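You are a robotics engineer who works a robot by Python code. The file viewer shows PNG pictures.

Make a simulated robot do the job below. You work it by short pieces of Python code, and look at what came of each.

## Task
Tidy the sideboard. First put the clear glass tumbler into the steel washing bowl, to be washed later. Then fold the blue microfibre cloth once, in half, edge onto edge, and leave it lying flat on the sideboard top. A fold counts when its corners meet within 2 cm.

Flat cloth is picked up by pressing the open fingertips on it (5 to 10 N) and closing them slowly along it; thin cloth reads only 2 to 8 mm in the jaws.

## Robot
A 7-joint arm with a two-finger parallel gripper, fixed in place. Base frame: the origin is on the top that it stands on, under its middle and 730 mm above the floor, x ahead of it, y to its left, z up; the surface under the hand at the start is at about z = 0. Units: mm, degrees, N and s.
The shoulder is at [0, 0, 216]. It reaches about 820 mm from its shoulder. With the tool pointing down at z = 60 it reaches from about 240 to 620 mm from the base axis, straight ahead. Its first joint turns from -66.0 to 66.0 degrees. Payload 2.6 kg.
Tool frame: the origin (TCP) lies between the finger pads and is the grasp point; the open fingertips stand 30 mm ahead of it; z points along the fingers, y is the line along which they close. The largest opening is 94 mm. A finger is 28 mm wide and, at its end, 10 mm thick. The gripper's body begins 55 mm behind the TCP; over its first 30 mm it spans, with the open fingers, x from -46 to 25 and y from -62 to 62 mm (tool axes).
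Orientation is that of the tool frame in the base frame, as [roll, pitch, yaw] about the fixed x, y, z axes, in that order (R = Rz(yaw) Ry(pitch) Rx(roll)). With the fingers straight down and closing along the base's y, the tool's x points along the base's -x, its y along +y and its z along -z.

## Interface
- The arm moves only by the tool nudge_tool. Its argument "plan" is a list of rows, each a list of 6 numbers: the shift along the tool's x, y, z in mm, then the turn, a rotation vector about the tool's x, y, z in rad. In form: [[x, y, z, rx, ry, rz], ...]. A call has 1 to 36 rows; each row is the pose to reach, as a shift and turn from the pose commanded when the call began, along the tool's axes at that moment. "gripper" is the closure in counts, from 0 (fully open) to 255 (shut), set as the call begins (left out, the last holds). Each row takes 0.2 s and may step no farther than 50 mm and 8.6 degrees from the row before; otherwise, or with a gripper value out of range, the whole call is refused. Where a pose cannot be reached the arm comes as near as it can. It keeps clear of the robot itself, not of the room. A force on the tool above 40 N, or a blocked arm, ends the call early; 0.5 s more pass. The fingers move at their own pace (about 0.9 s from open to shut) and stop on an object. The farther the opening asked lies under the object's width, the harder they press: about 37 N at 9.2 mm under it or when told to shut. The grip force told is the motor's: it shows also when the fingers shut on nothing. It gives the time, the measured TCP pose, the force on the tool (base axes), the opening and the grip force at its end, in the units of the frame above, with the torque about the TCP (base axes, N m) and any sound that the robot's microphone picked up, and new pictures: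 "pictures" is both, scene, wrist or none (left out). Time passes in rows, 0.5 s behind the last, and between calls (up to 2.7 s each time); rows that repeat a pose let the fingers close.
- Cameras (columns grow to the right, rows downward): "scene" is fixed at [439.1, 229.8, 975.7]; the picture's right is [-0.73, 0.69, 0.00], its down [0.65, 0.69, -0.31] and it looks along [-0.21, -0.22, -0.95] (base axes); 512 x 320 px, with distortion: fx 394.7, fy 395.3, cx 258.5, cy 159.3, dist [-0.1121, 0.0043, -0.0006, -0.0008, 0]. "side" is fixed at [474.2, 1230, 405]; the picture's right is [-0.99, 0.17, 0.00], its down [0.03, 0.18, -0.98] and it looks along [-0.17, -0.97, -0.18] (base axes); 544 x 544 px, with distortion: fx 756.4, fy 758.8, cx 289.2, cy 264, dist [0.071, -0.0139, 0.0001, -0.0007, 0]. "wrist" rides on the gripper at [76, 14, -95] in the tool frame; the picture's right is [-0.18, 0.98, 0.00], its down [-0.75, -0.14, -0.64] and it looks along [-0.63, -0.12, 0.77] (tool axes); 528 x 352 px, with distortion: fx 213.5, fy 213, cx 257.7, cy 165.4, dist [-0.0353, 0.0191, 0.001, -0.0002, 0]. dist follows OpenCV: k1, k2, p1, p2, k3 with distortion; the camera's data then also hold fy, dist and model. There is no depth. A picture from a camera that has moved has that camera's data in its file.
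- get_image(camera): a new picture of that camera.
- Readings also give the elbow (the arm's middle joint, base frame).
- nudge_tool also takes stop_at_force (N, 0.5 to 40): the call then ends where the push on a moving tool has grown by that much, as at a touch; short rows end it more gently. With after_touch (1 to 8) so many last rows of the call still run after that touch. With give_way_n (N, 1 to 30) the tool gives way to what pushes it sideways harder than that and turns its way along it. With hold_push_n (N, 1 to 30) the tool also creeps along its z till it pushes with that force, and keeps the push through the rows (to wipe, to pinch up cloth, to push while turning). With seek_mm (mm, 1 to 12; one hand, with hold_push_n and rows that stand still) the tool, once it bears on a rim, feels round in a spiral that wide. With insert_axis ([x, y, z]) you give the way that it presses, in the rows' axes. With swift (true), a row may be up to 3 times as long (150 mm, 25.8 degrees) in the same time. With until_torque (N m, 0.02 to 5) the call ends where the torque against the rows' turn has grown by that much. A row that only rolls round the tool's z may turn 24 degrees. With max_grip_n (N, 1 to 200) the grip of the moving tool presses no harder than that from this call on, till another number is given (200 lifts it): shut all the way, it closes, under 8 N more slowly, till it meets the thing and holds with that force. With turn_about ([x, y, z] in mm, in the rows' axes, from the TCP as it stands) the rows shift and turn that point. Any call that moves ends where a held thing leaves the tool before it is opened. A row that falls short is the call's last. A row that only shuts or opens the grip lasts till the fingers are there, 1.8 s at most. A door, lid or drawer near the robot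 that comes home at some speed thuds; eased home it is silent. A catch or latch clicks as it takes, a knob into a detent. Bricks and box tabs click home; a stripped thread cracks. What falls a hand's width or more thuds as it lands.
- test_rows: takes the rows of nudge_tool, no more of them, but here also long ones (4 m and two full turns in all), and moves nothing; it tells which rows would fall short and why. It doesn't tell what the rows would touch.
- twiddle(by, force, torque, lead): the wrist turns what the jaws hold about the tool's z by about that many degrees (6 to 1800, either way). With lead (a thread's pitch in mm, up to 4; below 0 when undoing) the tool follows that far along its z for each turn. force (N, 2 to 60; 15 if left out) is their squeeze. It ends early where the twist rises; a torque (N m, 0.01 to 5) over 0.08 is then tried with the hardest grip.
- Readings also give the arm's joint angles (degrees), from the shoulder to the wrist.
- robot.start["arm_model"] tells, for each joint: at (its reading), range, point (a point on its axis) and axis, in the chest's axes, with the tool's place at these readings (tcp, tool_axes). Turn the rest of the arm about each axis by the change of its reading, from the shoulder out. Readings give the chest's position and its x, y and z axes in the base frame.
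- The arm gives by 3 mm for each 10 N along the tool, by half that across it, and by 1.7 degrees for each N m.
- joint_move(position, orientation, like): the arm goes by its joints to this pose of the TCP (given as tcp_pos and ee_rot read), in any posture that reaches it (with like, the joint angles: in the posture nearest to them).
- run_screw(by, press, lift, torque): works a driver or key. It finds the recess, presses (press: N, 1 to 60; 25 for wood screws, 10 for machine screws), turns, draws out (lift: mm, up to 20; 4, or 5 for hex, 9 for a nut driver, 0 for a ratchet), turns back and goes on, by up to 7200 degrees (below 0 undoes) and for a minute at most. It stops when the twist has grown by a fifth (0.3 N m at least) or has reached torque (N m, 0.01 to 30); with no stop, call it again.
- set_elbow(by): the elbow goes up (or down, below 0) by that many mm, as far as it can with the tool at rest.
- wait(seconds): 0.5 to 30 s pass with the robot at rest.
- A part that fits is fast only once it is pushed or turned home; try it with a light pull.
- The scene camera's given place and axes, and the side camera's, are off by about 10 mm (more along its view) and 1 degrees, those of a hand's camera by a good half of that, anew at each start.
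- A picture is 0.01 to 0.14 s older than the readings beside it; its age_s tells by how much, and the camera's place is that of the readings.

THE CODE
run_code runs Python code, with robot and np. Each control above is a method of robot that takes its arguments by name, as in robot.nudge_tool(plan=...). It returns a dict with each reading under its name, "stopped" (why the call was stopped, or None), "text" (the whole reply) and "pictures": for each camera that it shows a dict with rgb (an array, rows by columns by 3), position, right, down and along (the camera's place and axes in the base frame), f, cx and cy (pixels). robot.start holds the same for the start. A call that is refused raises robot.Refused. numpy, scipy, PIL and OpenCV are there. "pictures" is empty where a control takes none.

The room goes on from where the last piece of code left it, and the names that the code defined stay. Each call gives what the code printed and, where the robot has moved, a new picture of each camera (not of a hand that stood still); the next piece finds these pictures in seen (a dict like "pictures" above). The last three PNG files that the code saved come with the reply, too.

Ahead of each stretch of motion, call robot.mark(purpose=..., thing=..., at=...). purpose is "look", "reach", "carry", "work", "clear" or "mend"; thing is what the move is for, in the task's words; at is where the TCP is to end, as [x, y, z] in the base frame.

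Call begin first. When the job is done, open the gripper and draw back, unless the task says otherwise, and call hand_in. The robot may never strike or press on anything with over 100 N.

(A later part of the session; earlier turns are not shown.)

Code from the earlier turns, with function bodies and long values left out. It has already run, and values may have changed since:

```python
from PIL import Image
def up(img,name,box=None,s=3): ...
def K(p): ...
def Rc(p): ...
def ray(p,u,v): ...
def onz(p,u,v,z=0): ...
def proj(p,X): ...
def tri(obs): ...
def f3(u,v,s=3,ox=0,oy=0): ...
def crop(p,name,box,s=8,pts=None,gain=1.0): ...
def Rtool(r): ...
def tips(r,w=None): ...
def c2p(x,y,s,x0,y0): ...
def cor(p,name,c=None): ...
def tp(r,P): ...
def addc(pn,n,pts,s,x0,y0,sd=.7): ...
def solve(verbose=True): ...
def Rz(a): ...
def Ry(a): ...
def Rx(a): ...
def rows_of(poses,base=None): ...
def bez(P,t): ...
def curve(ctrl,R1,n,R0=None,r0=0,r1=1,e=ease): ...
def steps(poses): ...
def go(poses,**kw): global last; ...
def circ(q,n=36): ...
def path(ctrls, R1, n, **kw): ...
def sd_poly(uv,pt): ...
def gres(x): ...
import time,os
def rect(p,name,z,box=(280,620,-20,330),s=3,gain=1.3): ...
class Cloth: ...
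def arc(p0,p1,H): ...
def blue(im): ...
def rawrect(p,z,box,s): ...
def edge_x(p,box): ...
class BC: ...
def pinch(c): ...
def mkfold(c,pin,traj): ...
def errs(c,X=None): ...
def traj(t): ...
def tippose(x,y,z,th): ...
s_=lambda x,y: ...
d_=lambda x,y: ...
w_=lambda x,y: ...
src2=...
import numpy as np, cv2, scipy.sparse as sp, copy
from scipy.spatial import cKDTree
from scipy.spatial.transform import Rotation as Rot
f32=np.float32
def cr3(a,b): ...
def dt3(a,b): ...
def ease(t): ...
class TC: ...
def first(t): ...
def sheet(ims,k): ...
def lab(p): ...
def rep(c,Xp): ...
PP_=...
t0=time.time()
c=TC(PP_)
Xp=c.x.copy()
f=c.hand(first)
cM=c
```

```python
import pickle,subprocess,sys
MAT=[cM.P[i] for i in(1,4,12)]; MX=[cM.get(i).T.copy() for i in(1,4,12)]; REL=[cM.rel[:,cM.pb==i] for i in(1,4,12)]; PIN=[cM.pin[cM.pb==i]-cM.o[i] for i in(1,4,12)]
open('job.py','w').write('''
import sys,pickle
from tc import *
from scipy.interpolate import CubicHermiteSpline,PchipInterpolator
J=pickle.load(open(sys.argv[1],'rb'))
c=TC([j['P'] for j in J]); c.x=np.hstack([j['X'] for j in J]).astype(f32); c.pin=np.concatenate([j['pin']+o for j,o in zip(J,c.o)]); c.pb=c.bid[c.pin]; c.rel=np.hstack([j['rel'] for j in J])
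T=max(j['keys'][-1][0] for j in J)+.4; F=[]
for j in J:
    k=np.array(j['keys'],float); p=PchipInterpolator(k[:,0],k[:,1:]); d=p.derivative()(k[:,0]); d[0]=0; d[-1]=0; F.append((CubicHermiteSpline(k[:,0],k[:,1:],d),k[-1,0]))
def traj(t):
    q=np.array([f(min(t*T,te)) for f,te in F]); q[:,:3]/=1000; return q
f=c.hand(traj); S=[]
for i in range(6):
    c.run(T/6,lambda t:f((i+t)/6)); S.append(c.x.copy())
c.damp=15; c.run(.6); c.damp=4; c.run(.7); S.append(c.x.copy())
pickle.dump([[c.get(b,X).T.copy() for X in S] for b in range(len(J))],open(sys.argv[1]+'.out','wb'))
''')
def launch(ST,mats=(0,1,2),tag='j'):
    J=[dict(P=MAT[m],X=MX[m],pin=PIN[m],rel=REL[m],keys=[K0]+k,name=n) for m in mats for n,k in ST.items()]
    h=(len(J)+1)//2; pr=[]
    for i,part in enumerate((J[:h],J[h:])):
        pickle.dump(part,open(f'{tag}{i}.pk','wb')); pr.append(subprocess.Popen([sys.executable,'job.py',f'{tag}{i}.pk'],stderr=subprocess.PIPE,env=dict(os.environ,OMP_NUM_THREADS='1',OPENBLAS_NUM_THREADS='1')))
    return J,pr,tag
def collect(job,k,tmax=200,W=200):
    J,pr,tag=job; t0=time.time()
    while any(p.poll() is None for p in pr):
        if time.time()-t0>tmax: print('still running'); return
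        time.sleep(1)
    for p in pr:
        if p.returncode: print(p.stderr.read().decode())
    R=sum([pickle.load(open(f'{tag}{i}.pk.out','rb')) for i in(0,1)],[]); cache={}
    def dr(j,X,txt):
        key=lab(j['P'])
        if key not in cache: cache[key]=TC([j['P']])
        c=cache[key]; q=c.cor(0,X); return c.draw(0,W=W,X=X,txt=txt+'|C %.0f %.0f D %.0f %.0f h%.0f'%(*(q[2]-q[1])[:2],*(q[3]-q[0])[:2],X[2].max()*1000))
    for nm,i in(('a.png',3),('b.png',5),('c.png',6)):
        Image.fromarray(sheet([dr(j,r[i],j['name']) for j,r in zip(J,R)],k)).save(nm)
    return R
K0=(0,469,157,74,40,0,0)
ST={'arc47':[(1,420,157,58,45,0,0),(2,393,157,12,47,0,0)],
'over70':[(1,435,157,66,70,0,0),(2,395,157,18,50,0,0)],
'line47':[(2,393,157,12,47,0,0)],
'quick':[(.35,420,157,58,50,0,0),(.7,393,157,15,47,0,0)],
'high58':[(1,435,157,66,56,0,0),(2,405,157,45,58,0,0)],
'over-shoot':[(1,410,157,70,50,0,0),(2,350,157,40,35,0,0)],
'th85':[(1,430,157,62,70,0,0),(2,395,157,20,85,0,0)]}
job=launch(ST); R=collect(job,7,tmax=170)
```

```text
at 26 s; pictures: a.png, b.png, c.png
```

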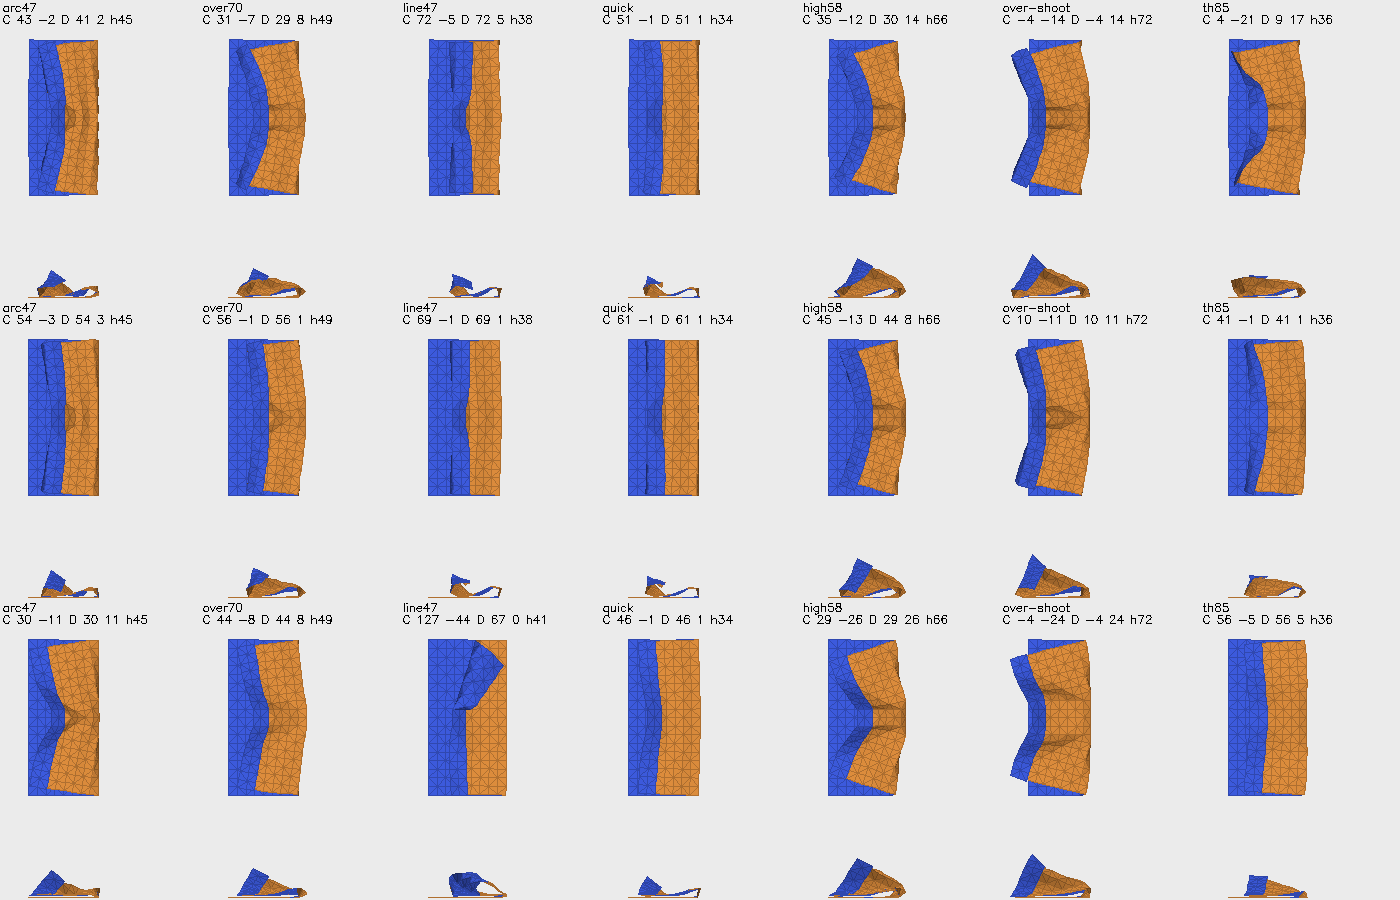

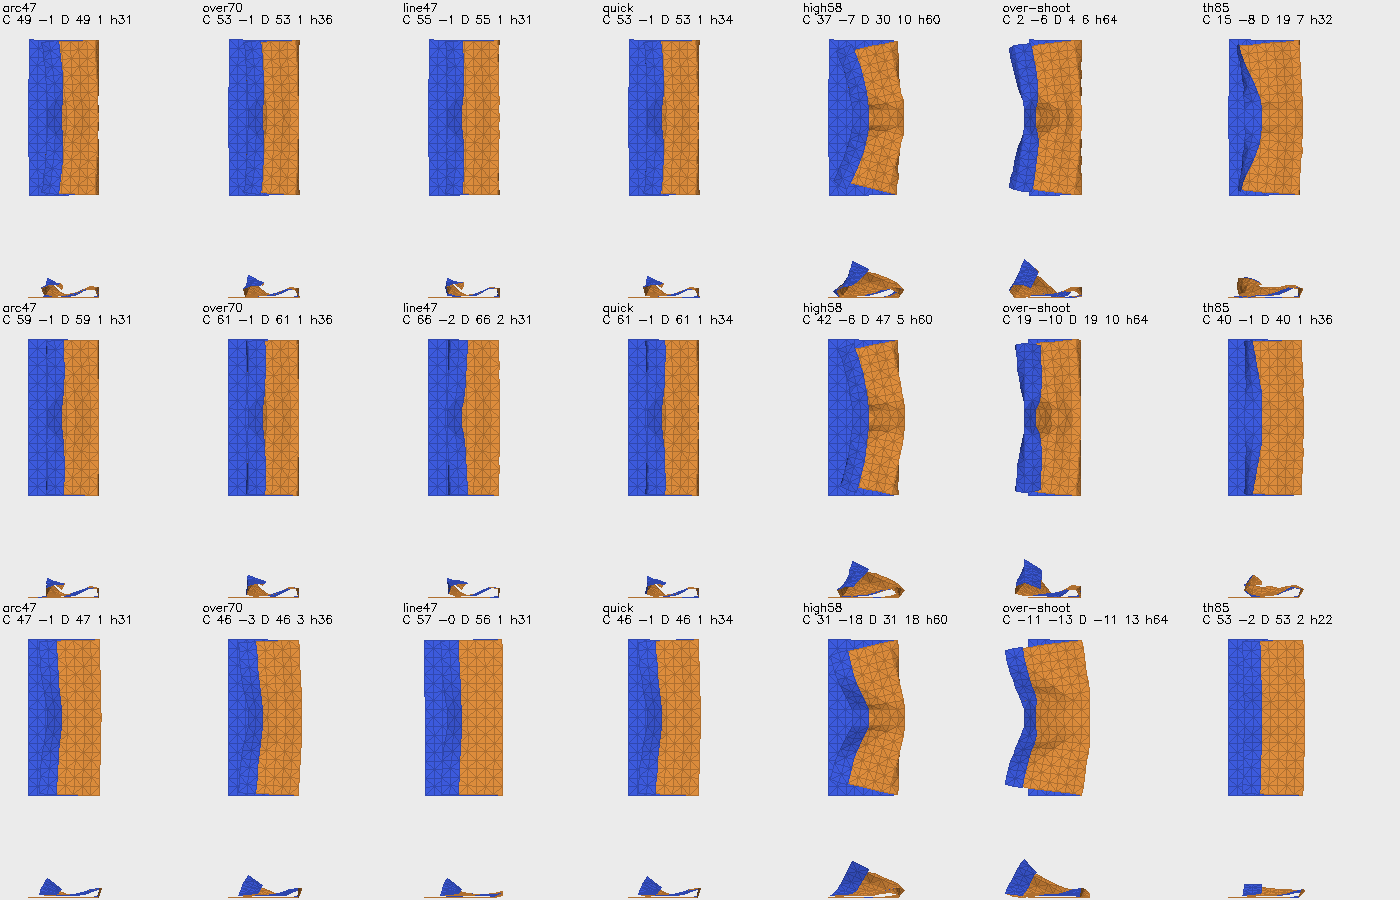

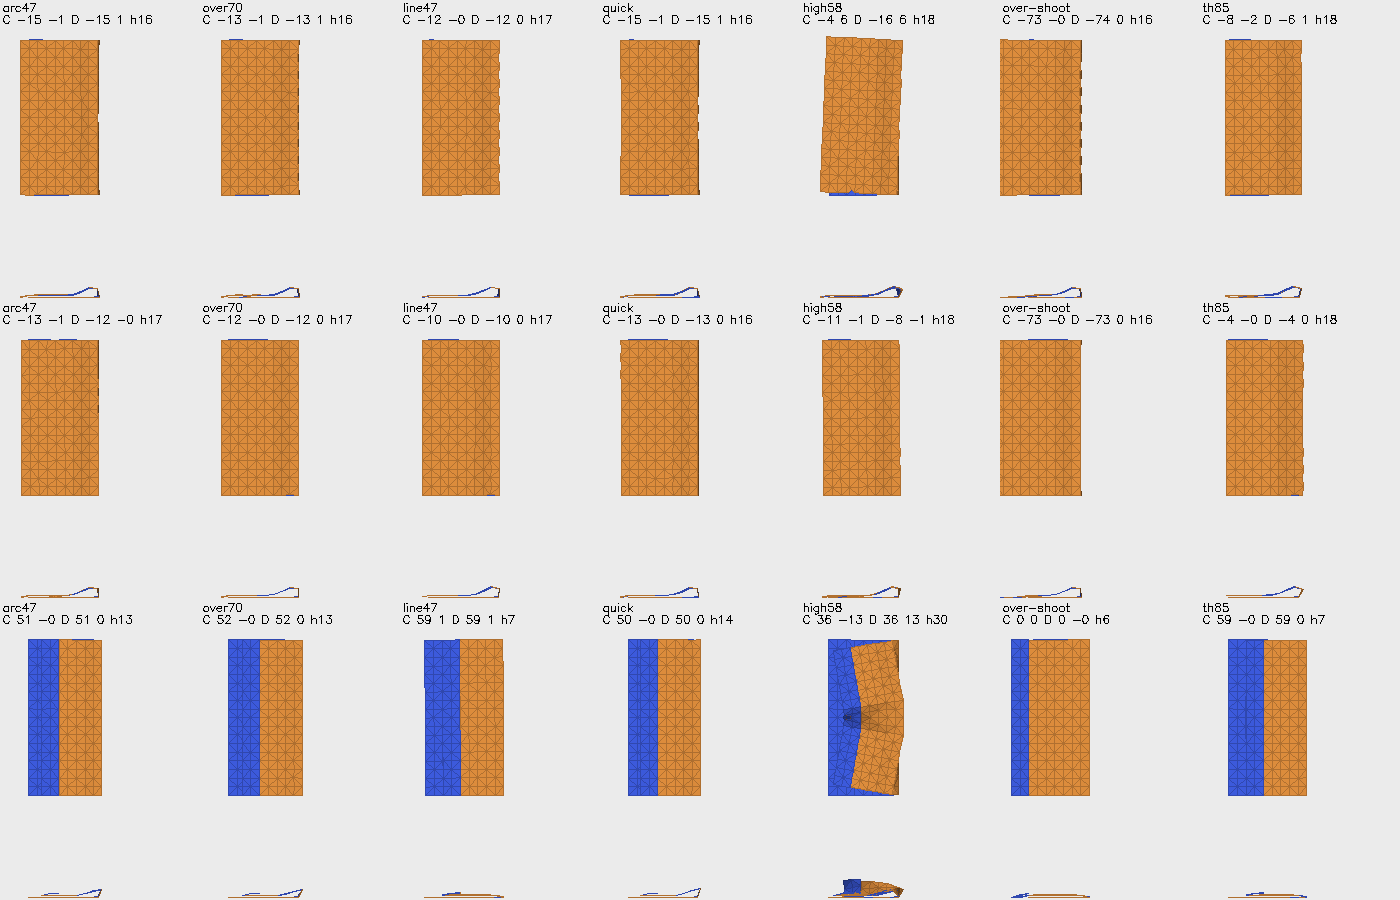

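```python
from scipy.interpolate import CubicSpline
ks=np.array([[469,158.5,77,40],[447,157.5,74,50],[424,156.5,58,56],[410,156,26,55]],float); cs_=CubicSpline([0,.3,.62,1],ks,bc_type='natural')
P=[tippose(*cs_(ease(i/7))) for i in range(1,8)]
print(steps(P)); print(robot.test_rows(plan=rows_of(P))['text'])
robot.mark(purpose='work',thing='fold the blue microfibre cloth in half',at=[385,156,40])
r10=go(P)
```

```text
(np.float64(20.867199440811838), np.float64(5.534884046415928))
every row is in reach
clock: 28.9
tcp_pos: [386.4, 156.0, 40.6]
ee_rot: [124.8, 0.1, 90.2]
contact_force: [-0.1, 0.5, -0.6]
moment: [-0.01, 0.08, 0.0]
width: 4.8
grasp_force: 20.1
joint angles: [-52.0, 35.7, -18.0, 137.2, 47.6, -49.5, 107.6]
elbow: [133.7, 154.2, 453.1]
joints allow a turn about the tool's z of: [80.0, -280.0]
chest position: [0.5, -0.3, 215.8]
chest axes: [[1.0, 0.0, 0.0], [0.0, 1.0, 0.0], [0.0, 0.0, 1.0]]
at 29 s; pictures: scene, wrist, side
```

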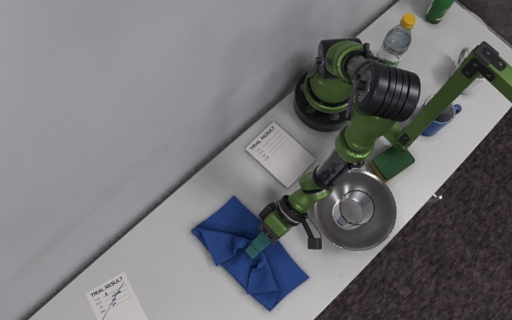

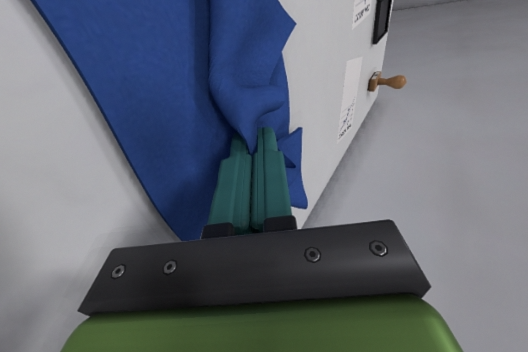

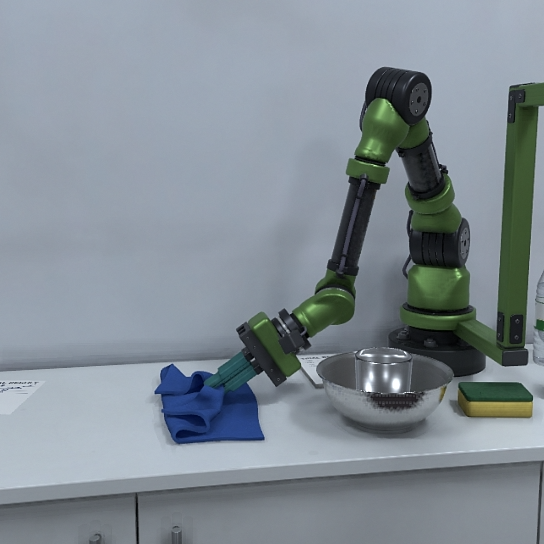

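```python
S10,W10,D10=seen['scene'],seen['wrist'],seen['side']
crop(S10,'a.png',(180,185,325,320),8,None,2.0)
crop(D10,'b.png',(140,340,280,455),9,None,1.8)
crop(W10,'c.png',(120,0,340,240),5,None,2.0)
rect(cor(S10,'scene'),'d.png',15,box=(320,540,0,310),s=4,gain=2.0)
```

```text
at 29 s; pictures: b.png, c.png, d.png
```

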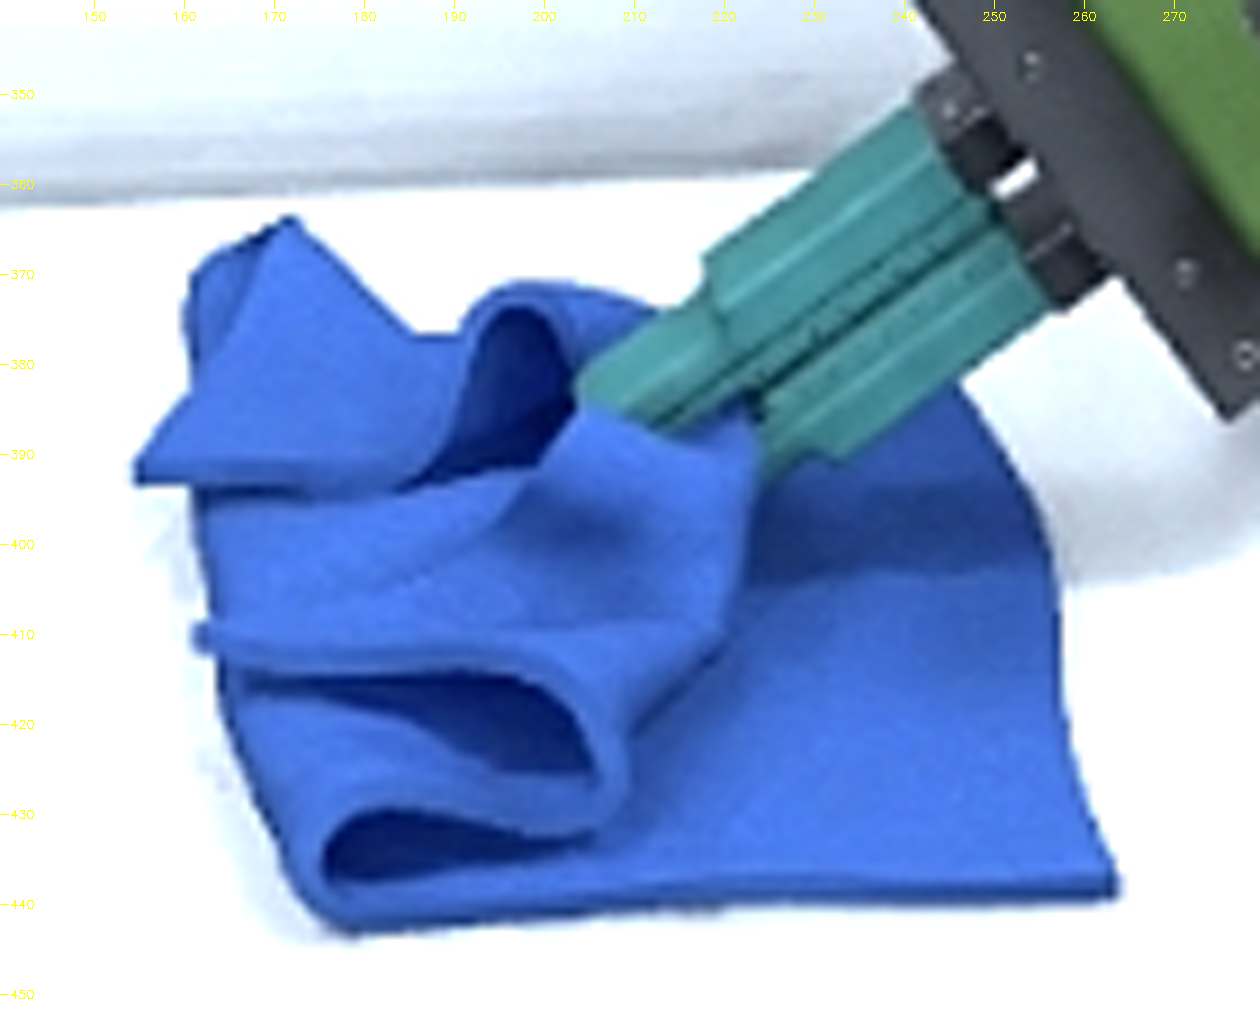

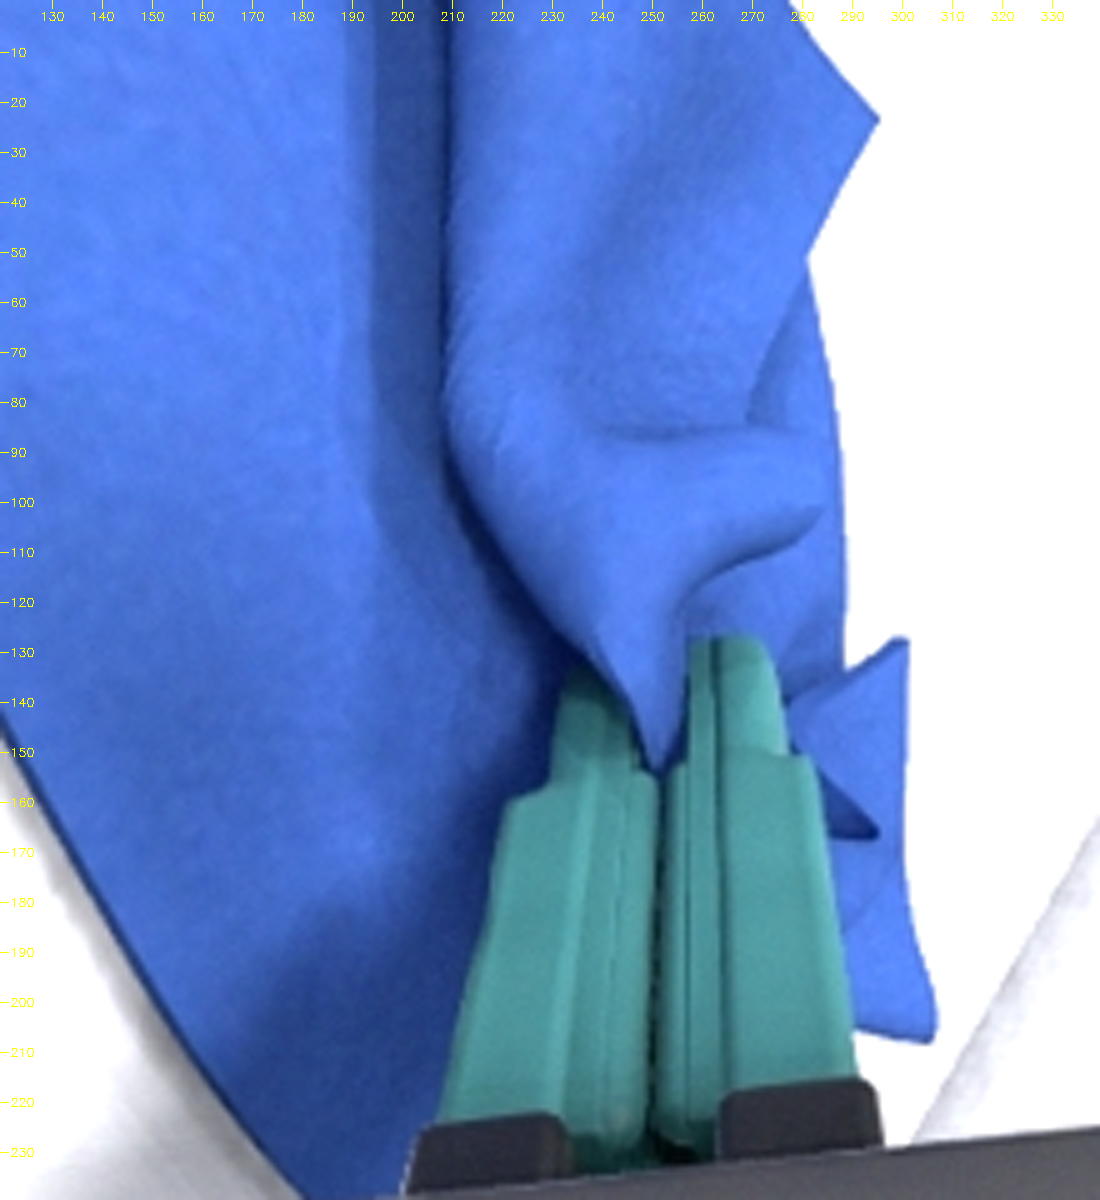

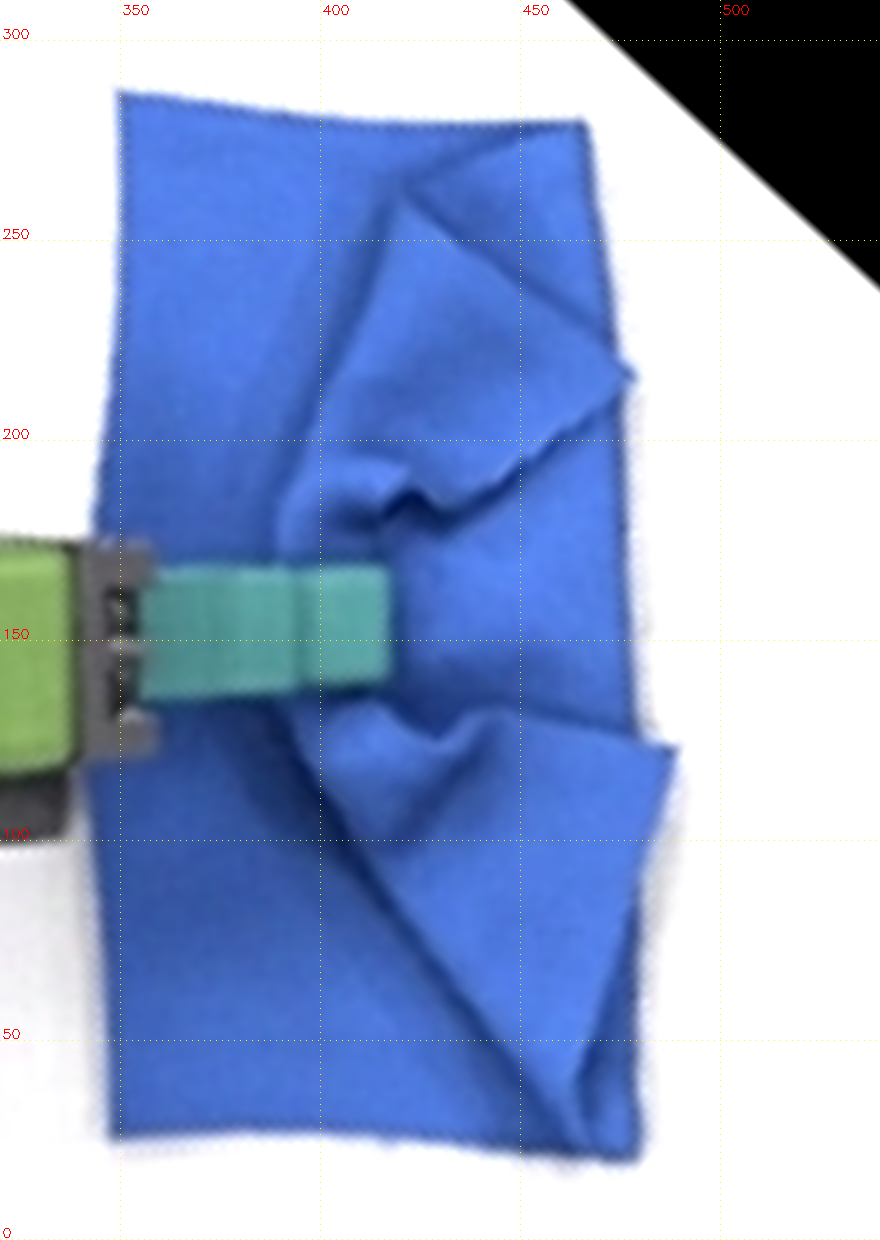

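View /workdir/runs/start0/a.png

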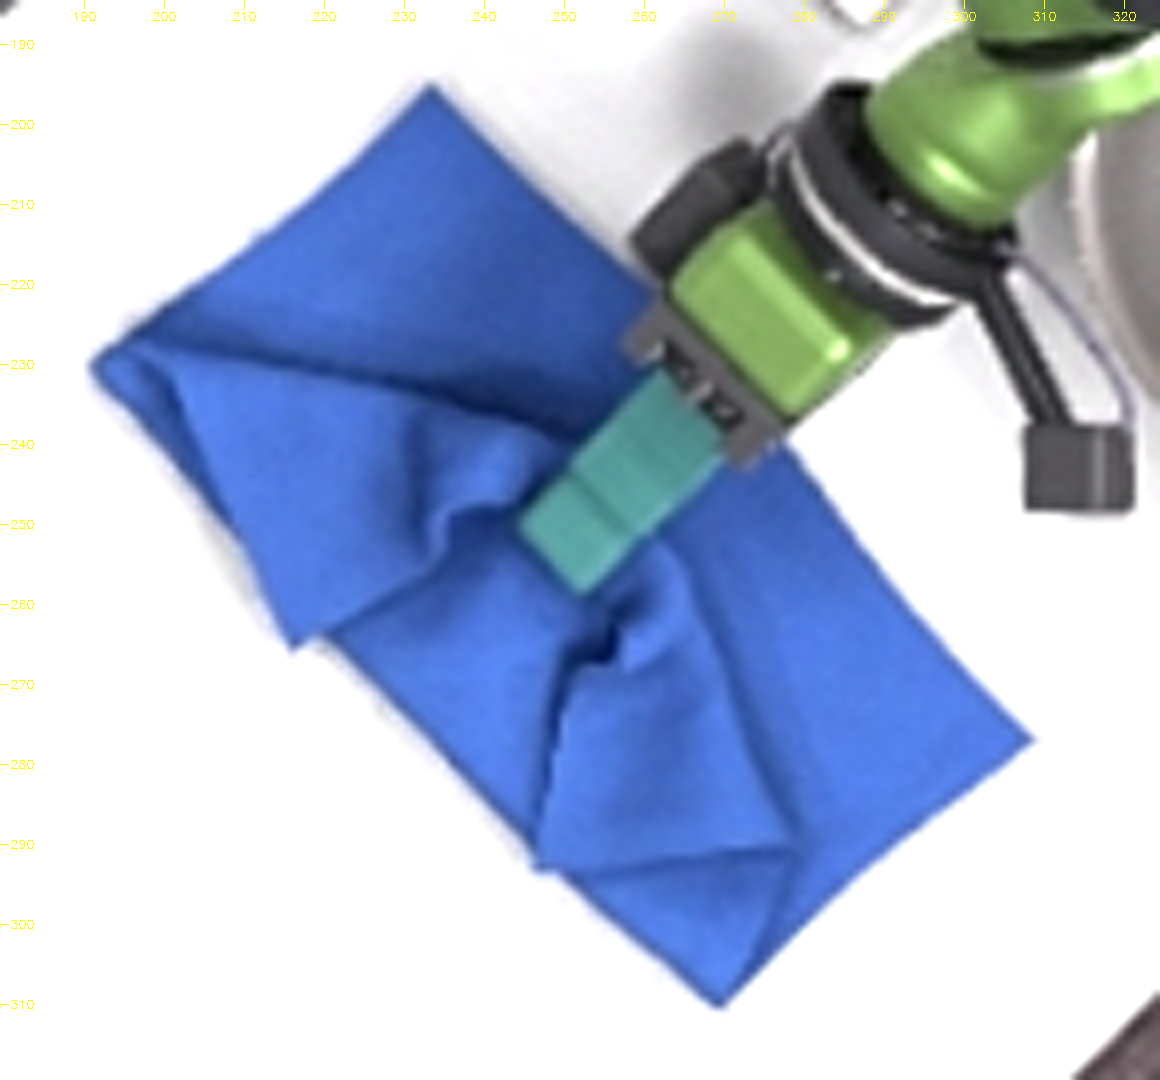

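```python
robot.mark(purpose='clear',thing='blue microfibre cloth',at=[384,156,50])
P=[tippose(410-d*.3,156,26+d,55) for d in(1,3,6,8,9)]
r11=go(P,gripper=146)
S11,W11,D11=r11['pictures'].get('scene'),None,None
```

```text
clock: 30.1
tcp_pos: [383.8, 155.6, 51.2]
ee_rot: [124.8, 0.1, 90.2]
contact_force: [-0.7, -0.2, -0.4]
moment: [0.01, 0.0, 0.04]
width: 40.3
grasp_force: 0.2
joint angles: [-52.9, 33.3, -18.5, 138.2, 48.5, -48.2, 105.6]
elbow: [124.6, 149.5, 460.7]
joints allow a turn about the tool's z of: [80.0, -280.0]
chest position: [0.5, -0.3, 215.8]
chest axes: [[1.0, 0.0, 0.0], [0.0, 1.0, 0.0], [0.0, 0.0, 1.0]]
at 30 s; pictures: scene, wrist, side
```

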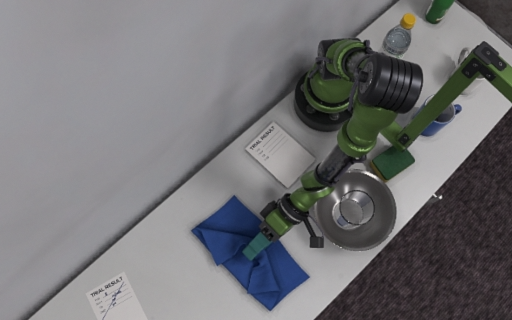

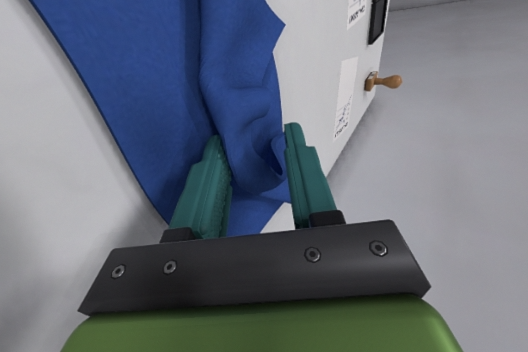

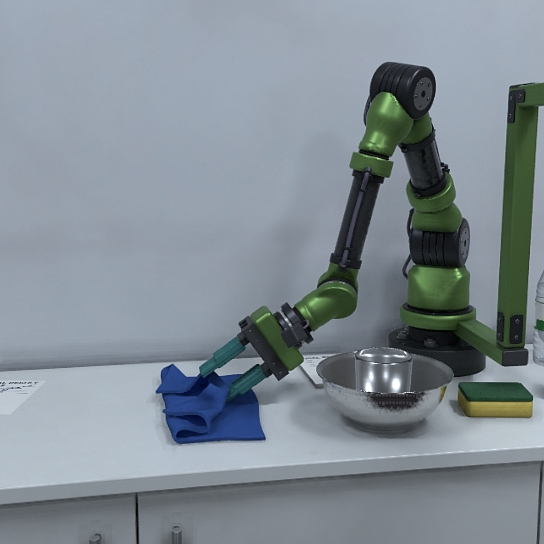

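```python
S11,W11,D11=seen['scene'],seen['wrist'],seen['side']
crop(D11,'b.png',(140,340,280,455),9,None,1.8)
crop(W11,'c.png',(150,0,350,250),5,None,2.2)
rect(cor(S11,'scene'),'d.png',20,box=(320,540,0,310),s=4,gain=2.0)
```

```text
at 30 s; pictures: b.png, c.png, d.png
```

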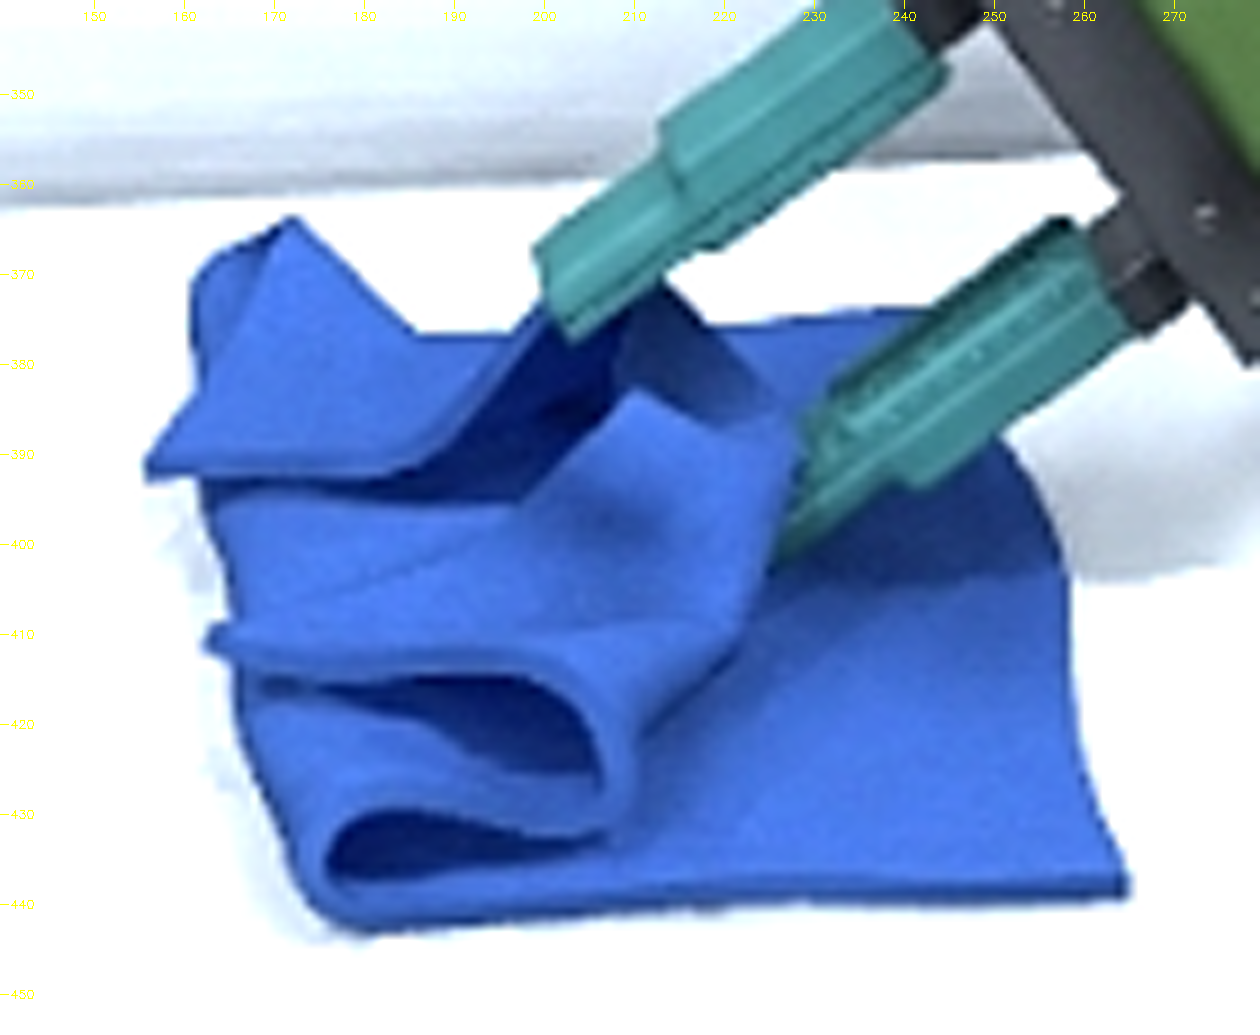

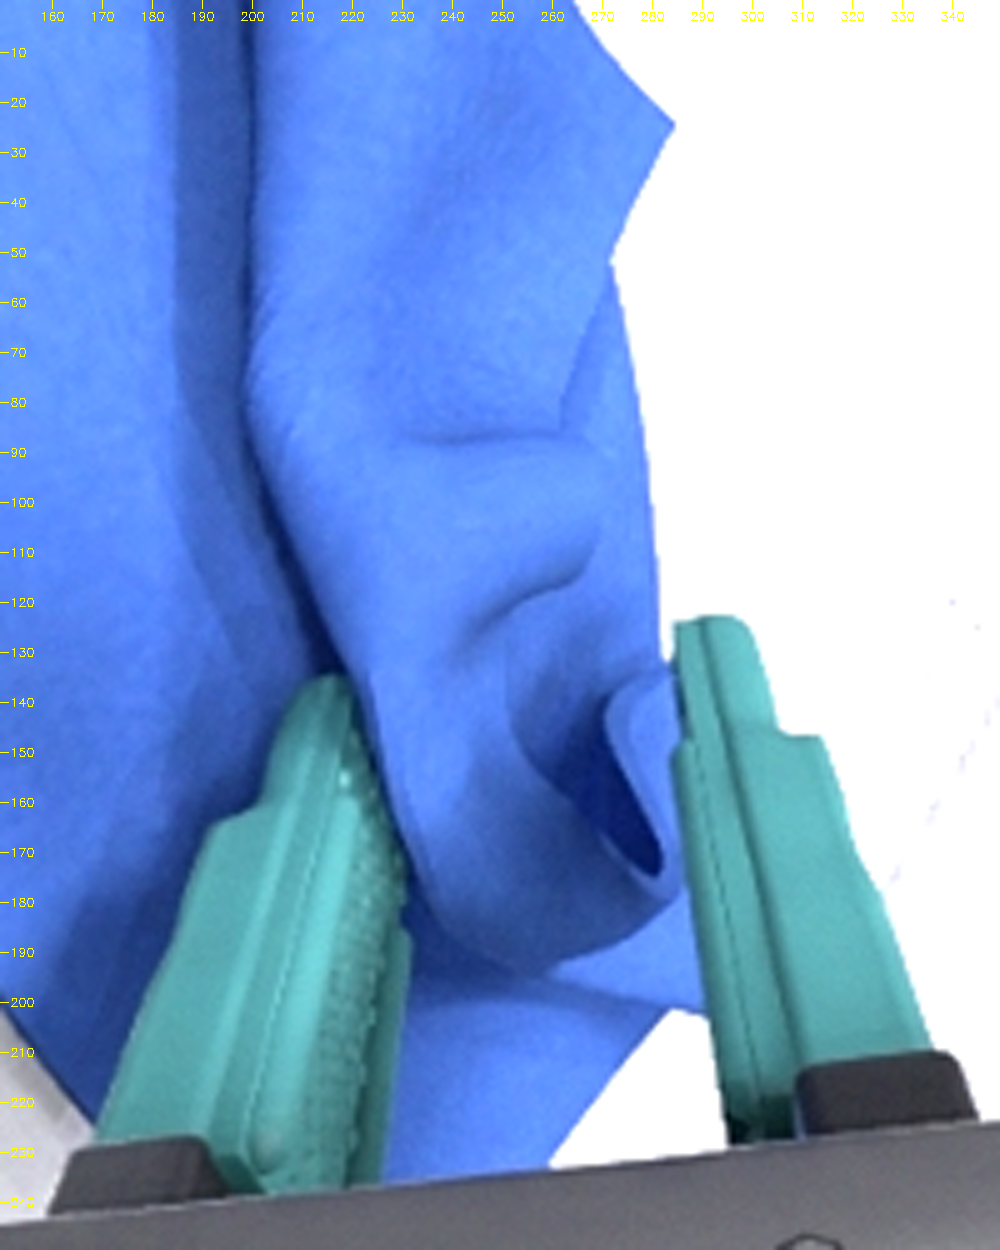

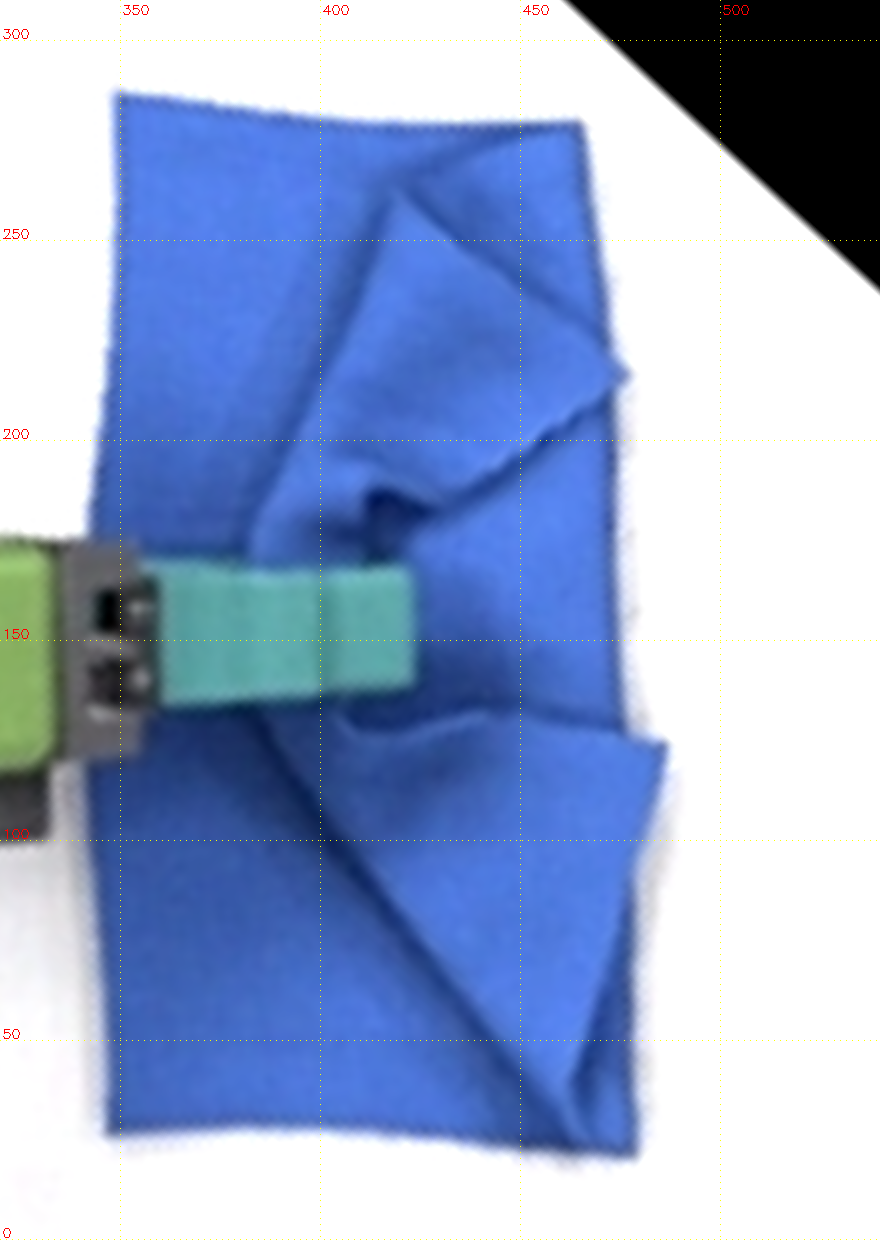

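```python
ks=np.array([[407.3,156,35,55],[394,156,46,54],[384,156,63,49],[382,156,85,40]],float); cs_=CubicSpline([0,.3,.62,1],ks,bc_type='natural')
P=[tippose(*cs_(ease(i/6))) for i in range(1,7)]
print(steps(P))
robot.mark(purpose='clear',thing='blue microfibre cloth',at=list(map(float,P[-1][0])))
r12=go(P)
```

```text
(np.float64(15.986338104753754), np.float64(4.979500024705932))
clock: 31.7
tcp_pos: [362.3, 157.1, 106.3]
ee_rot: [139.8, 0.1, 90.6]
contact_force: [0.6, 0.1, -0.3]
moment: [0.0, 0.03, 0.01]
width: 40.3
grasp_force: 0.0
joint angles: [-51.3, 13.9, -18.6, 135.8, 83.7, -19.9, 45.6]
elbow: [65.7, 71.0, 510.0]
joints allow a turn about the tool's z of: [120.0, -220.0]
chest position: [0.5, -0.3, 215.8]
chest axes: [[1.0, 0.0, 0.0], [0.0, 1.0, 0.0], [0.0, 0.0, 1.0]]
at 32 s; pictures: scene, wrist, side
```

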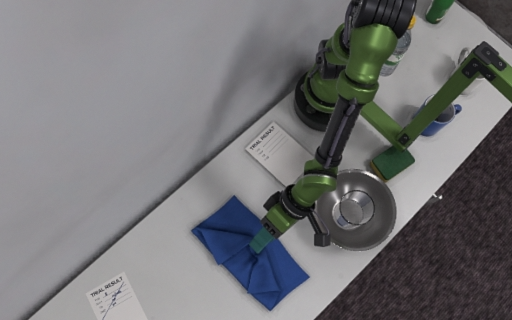

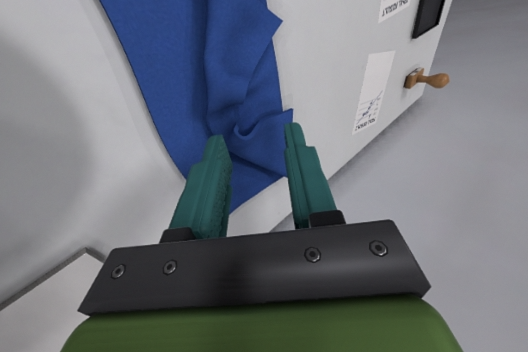

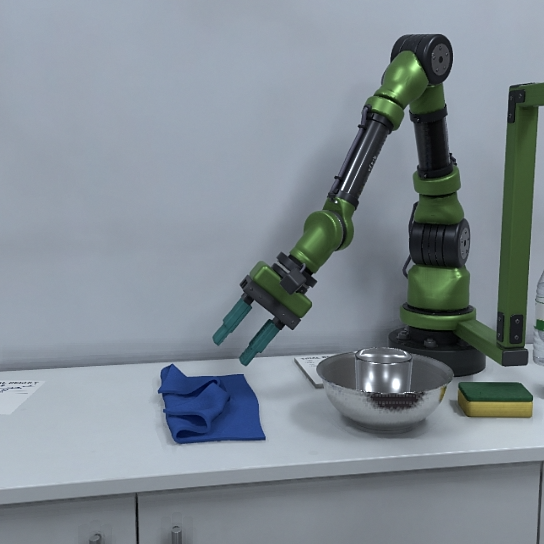

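```python
S12,W12,D12=seen['scene'],seen['wrist'],seen['side']
def avg(cam,n=6):
    ps=[robot.get_image(camera=cam) for _ in range(n)]; ps=[p['pictures'][cam] for p in ps]; q=dict(ps[0]); q['rgb']=np.mean([p['rgb'] for p in ps],0).astype(np.uint8); return q
crop(D12,'b.png',(145,350,275,450),10,None,1.8)
crop(W12,'c.png',(150,0,330,230),6,None,2.2)
crop(S12,'a.png',(180,185,325,320),8,None,2.0)
```

```text
at 32 s; pictures: b.png, c.png, a.png
```

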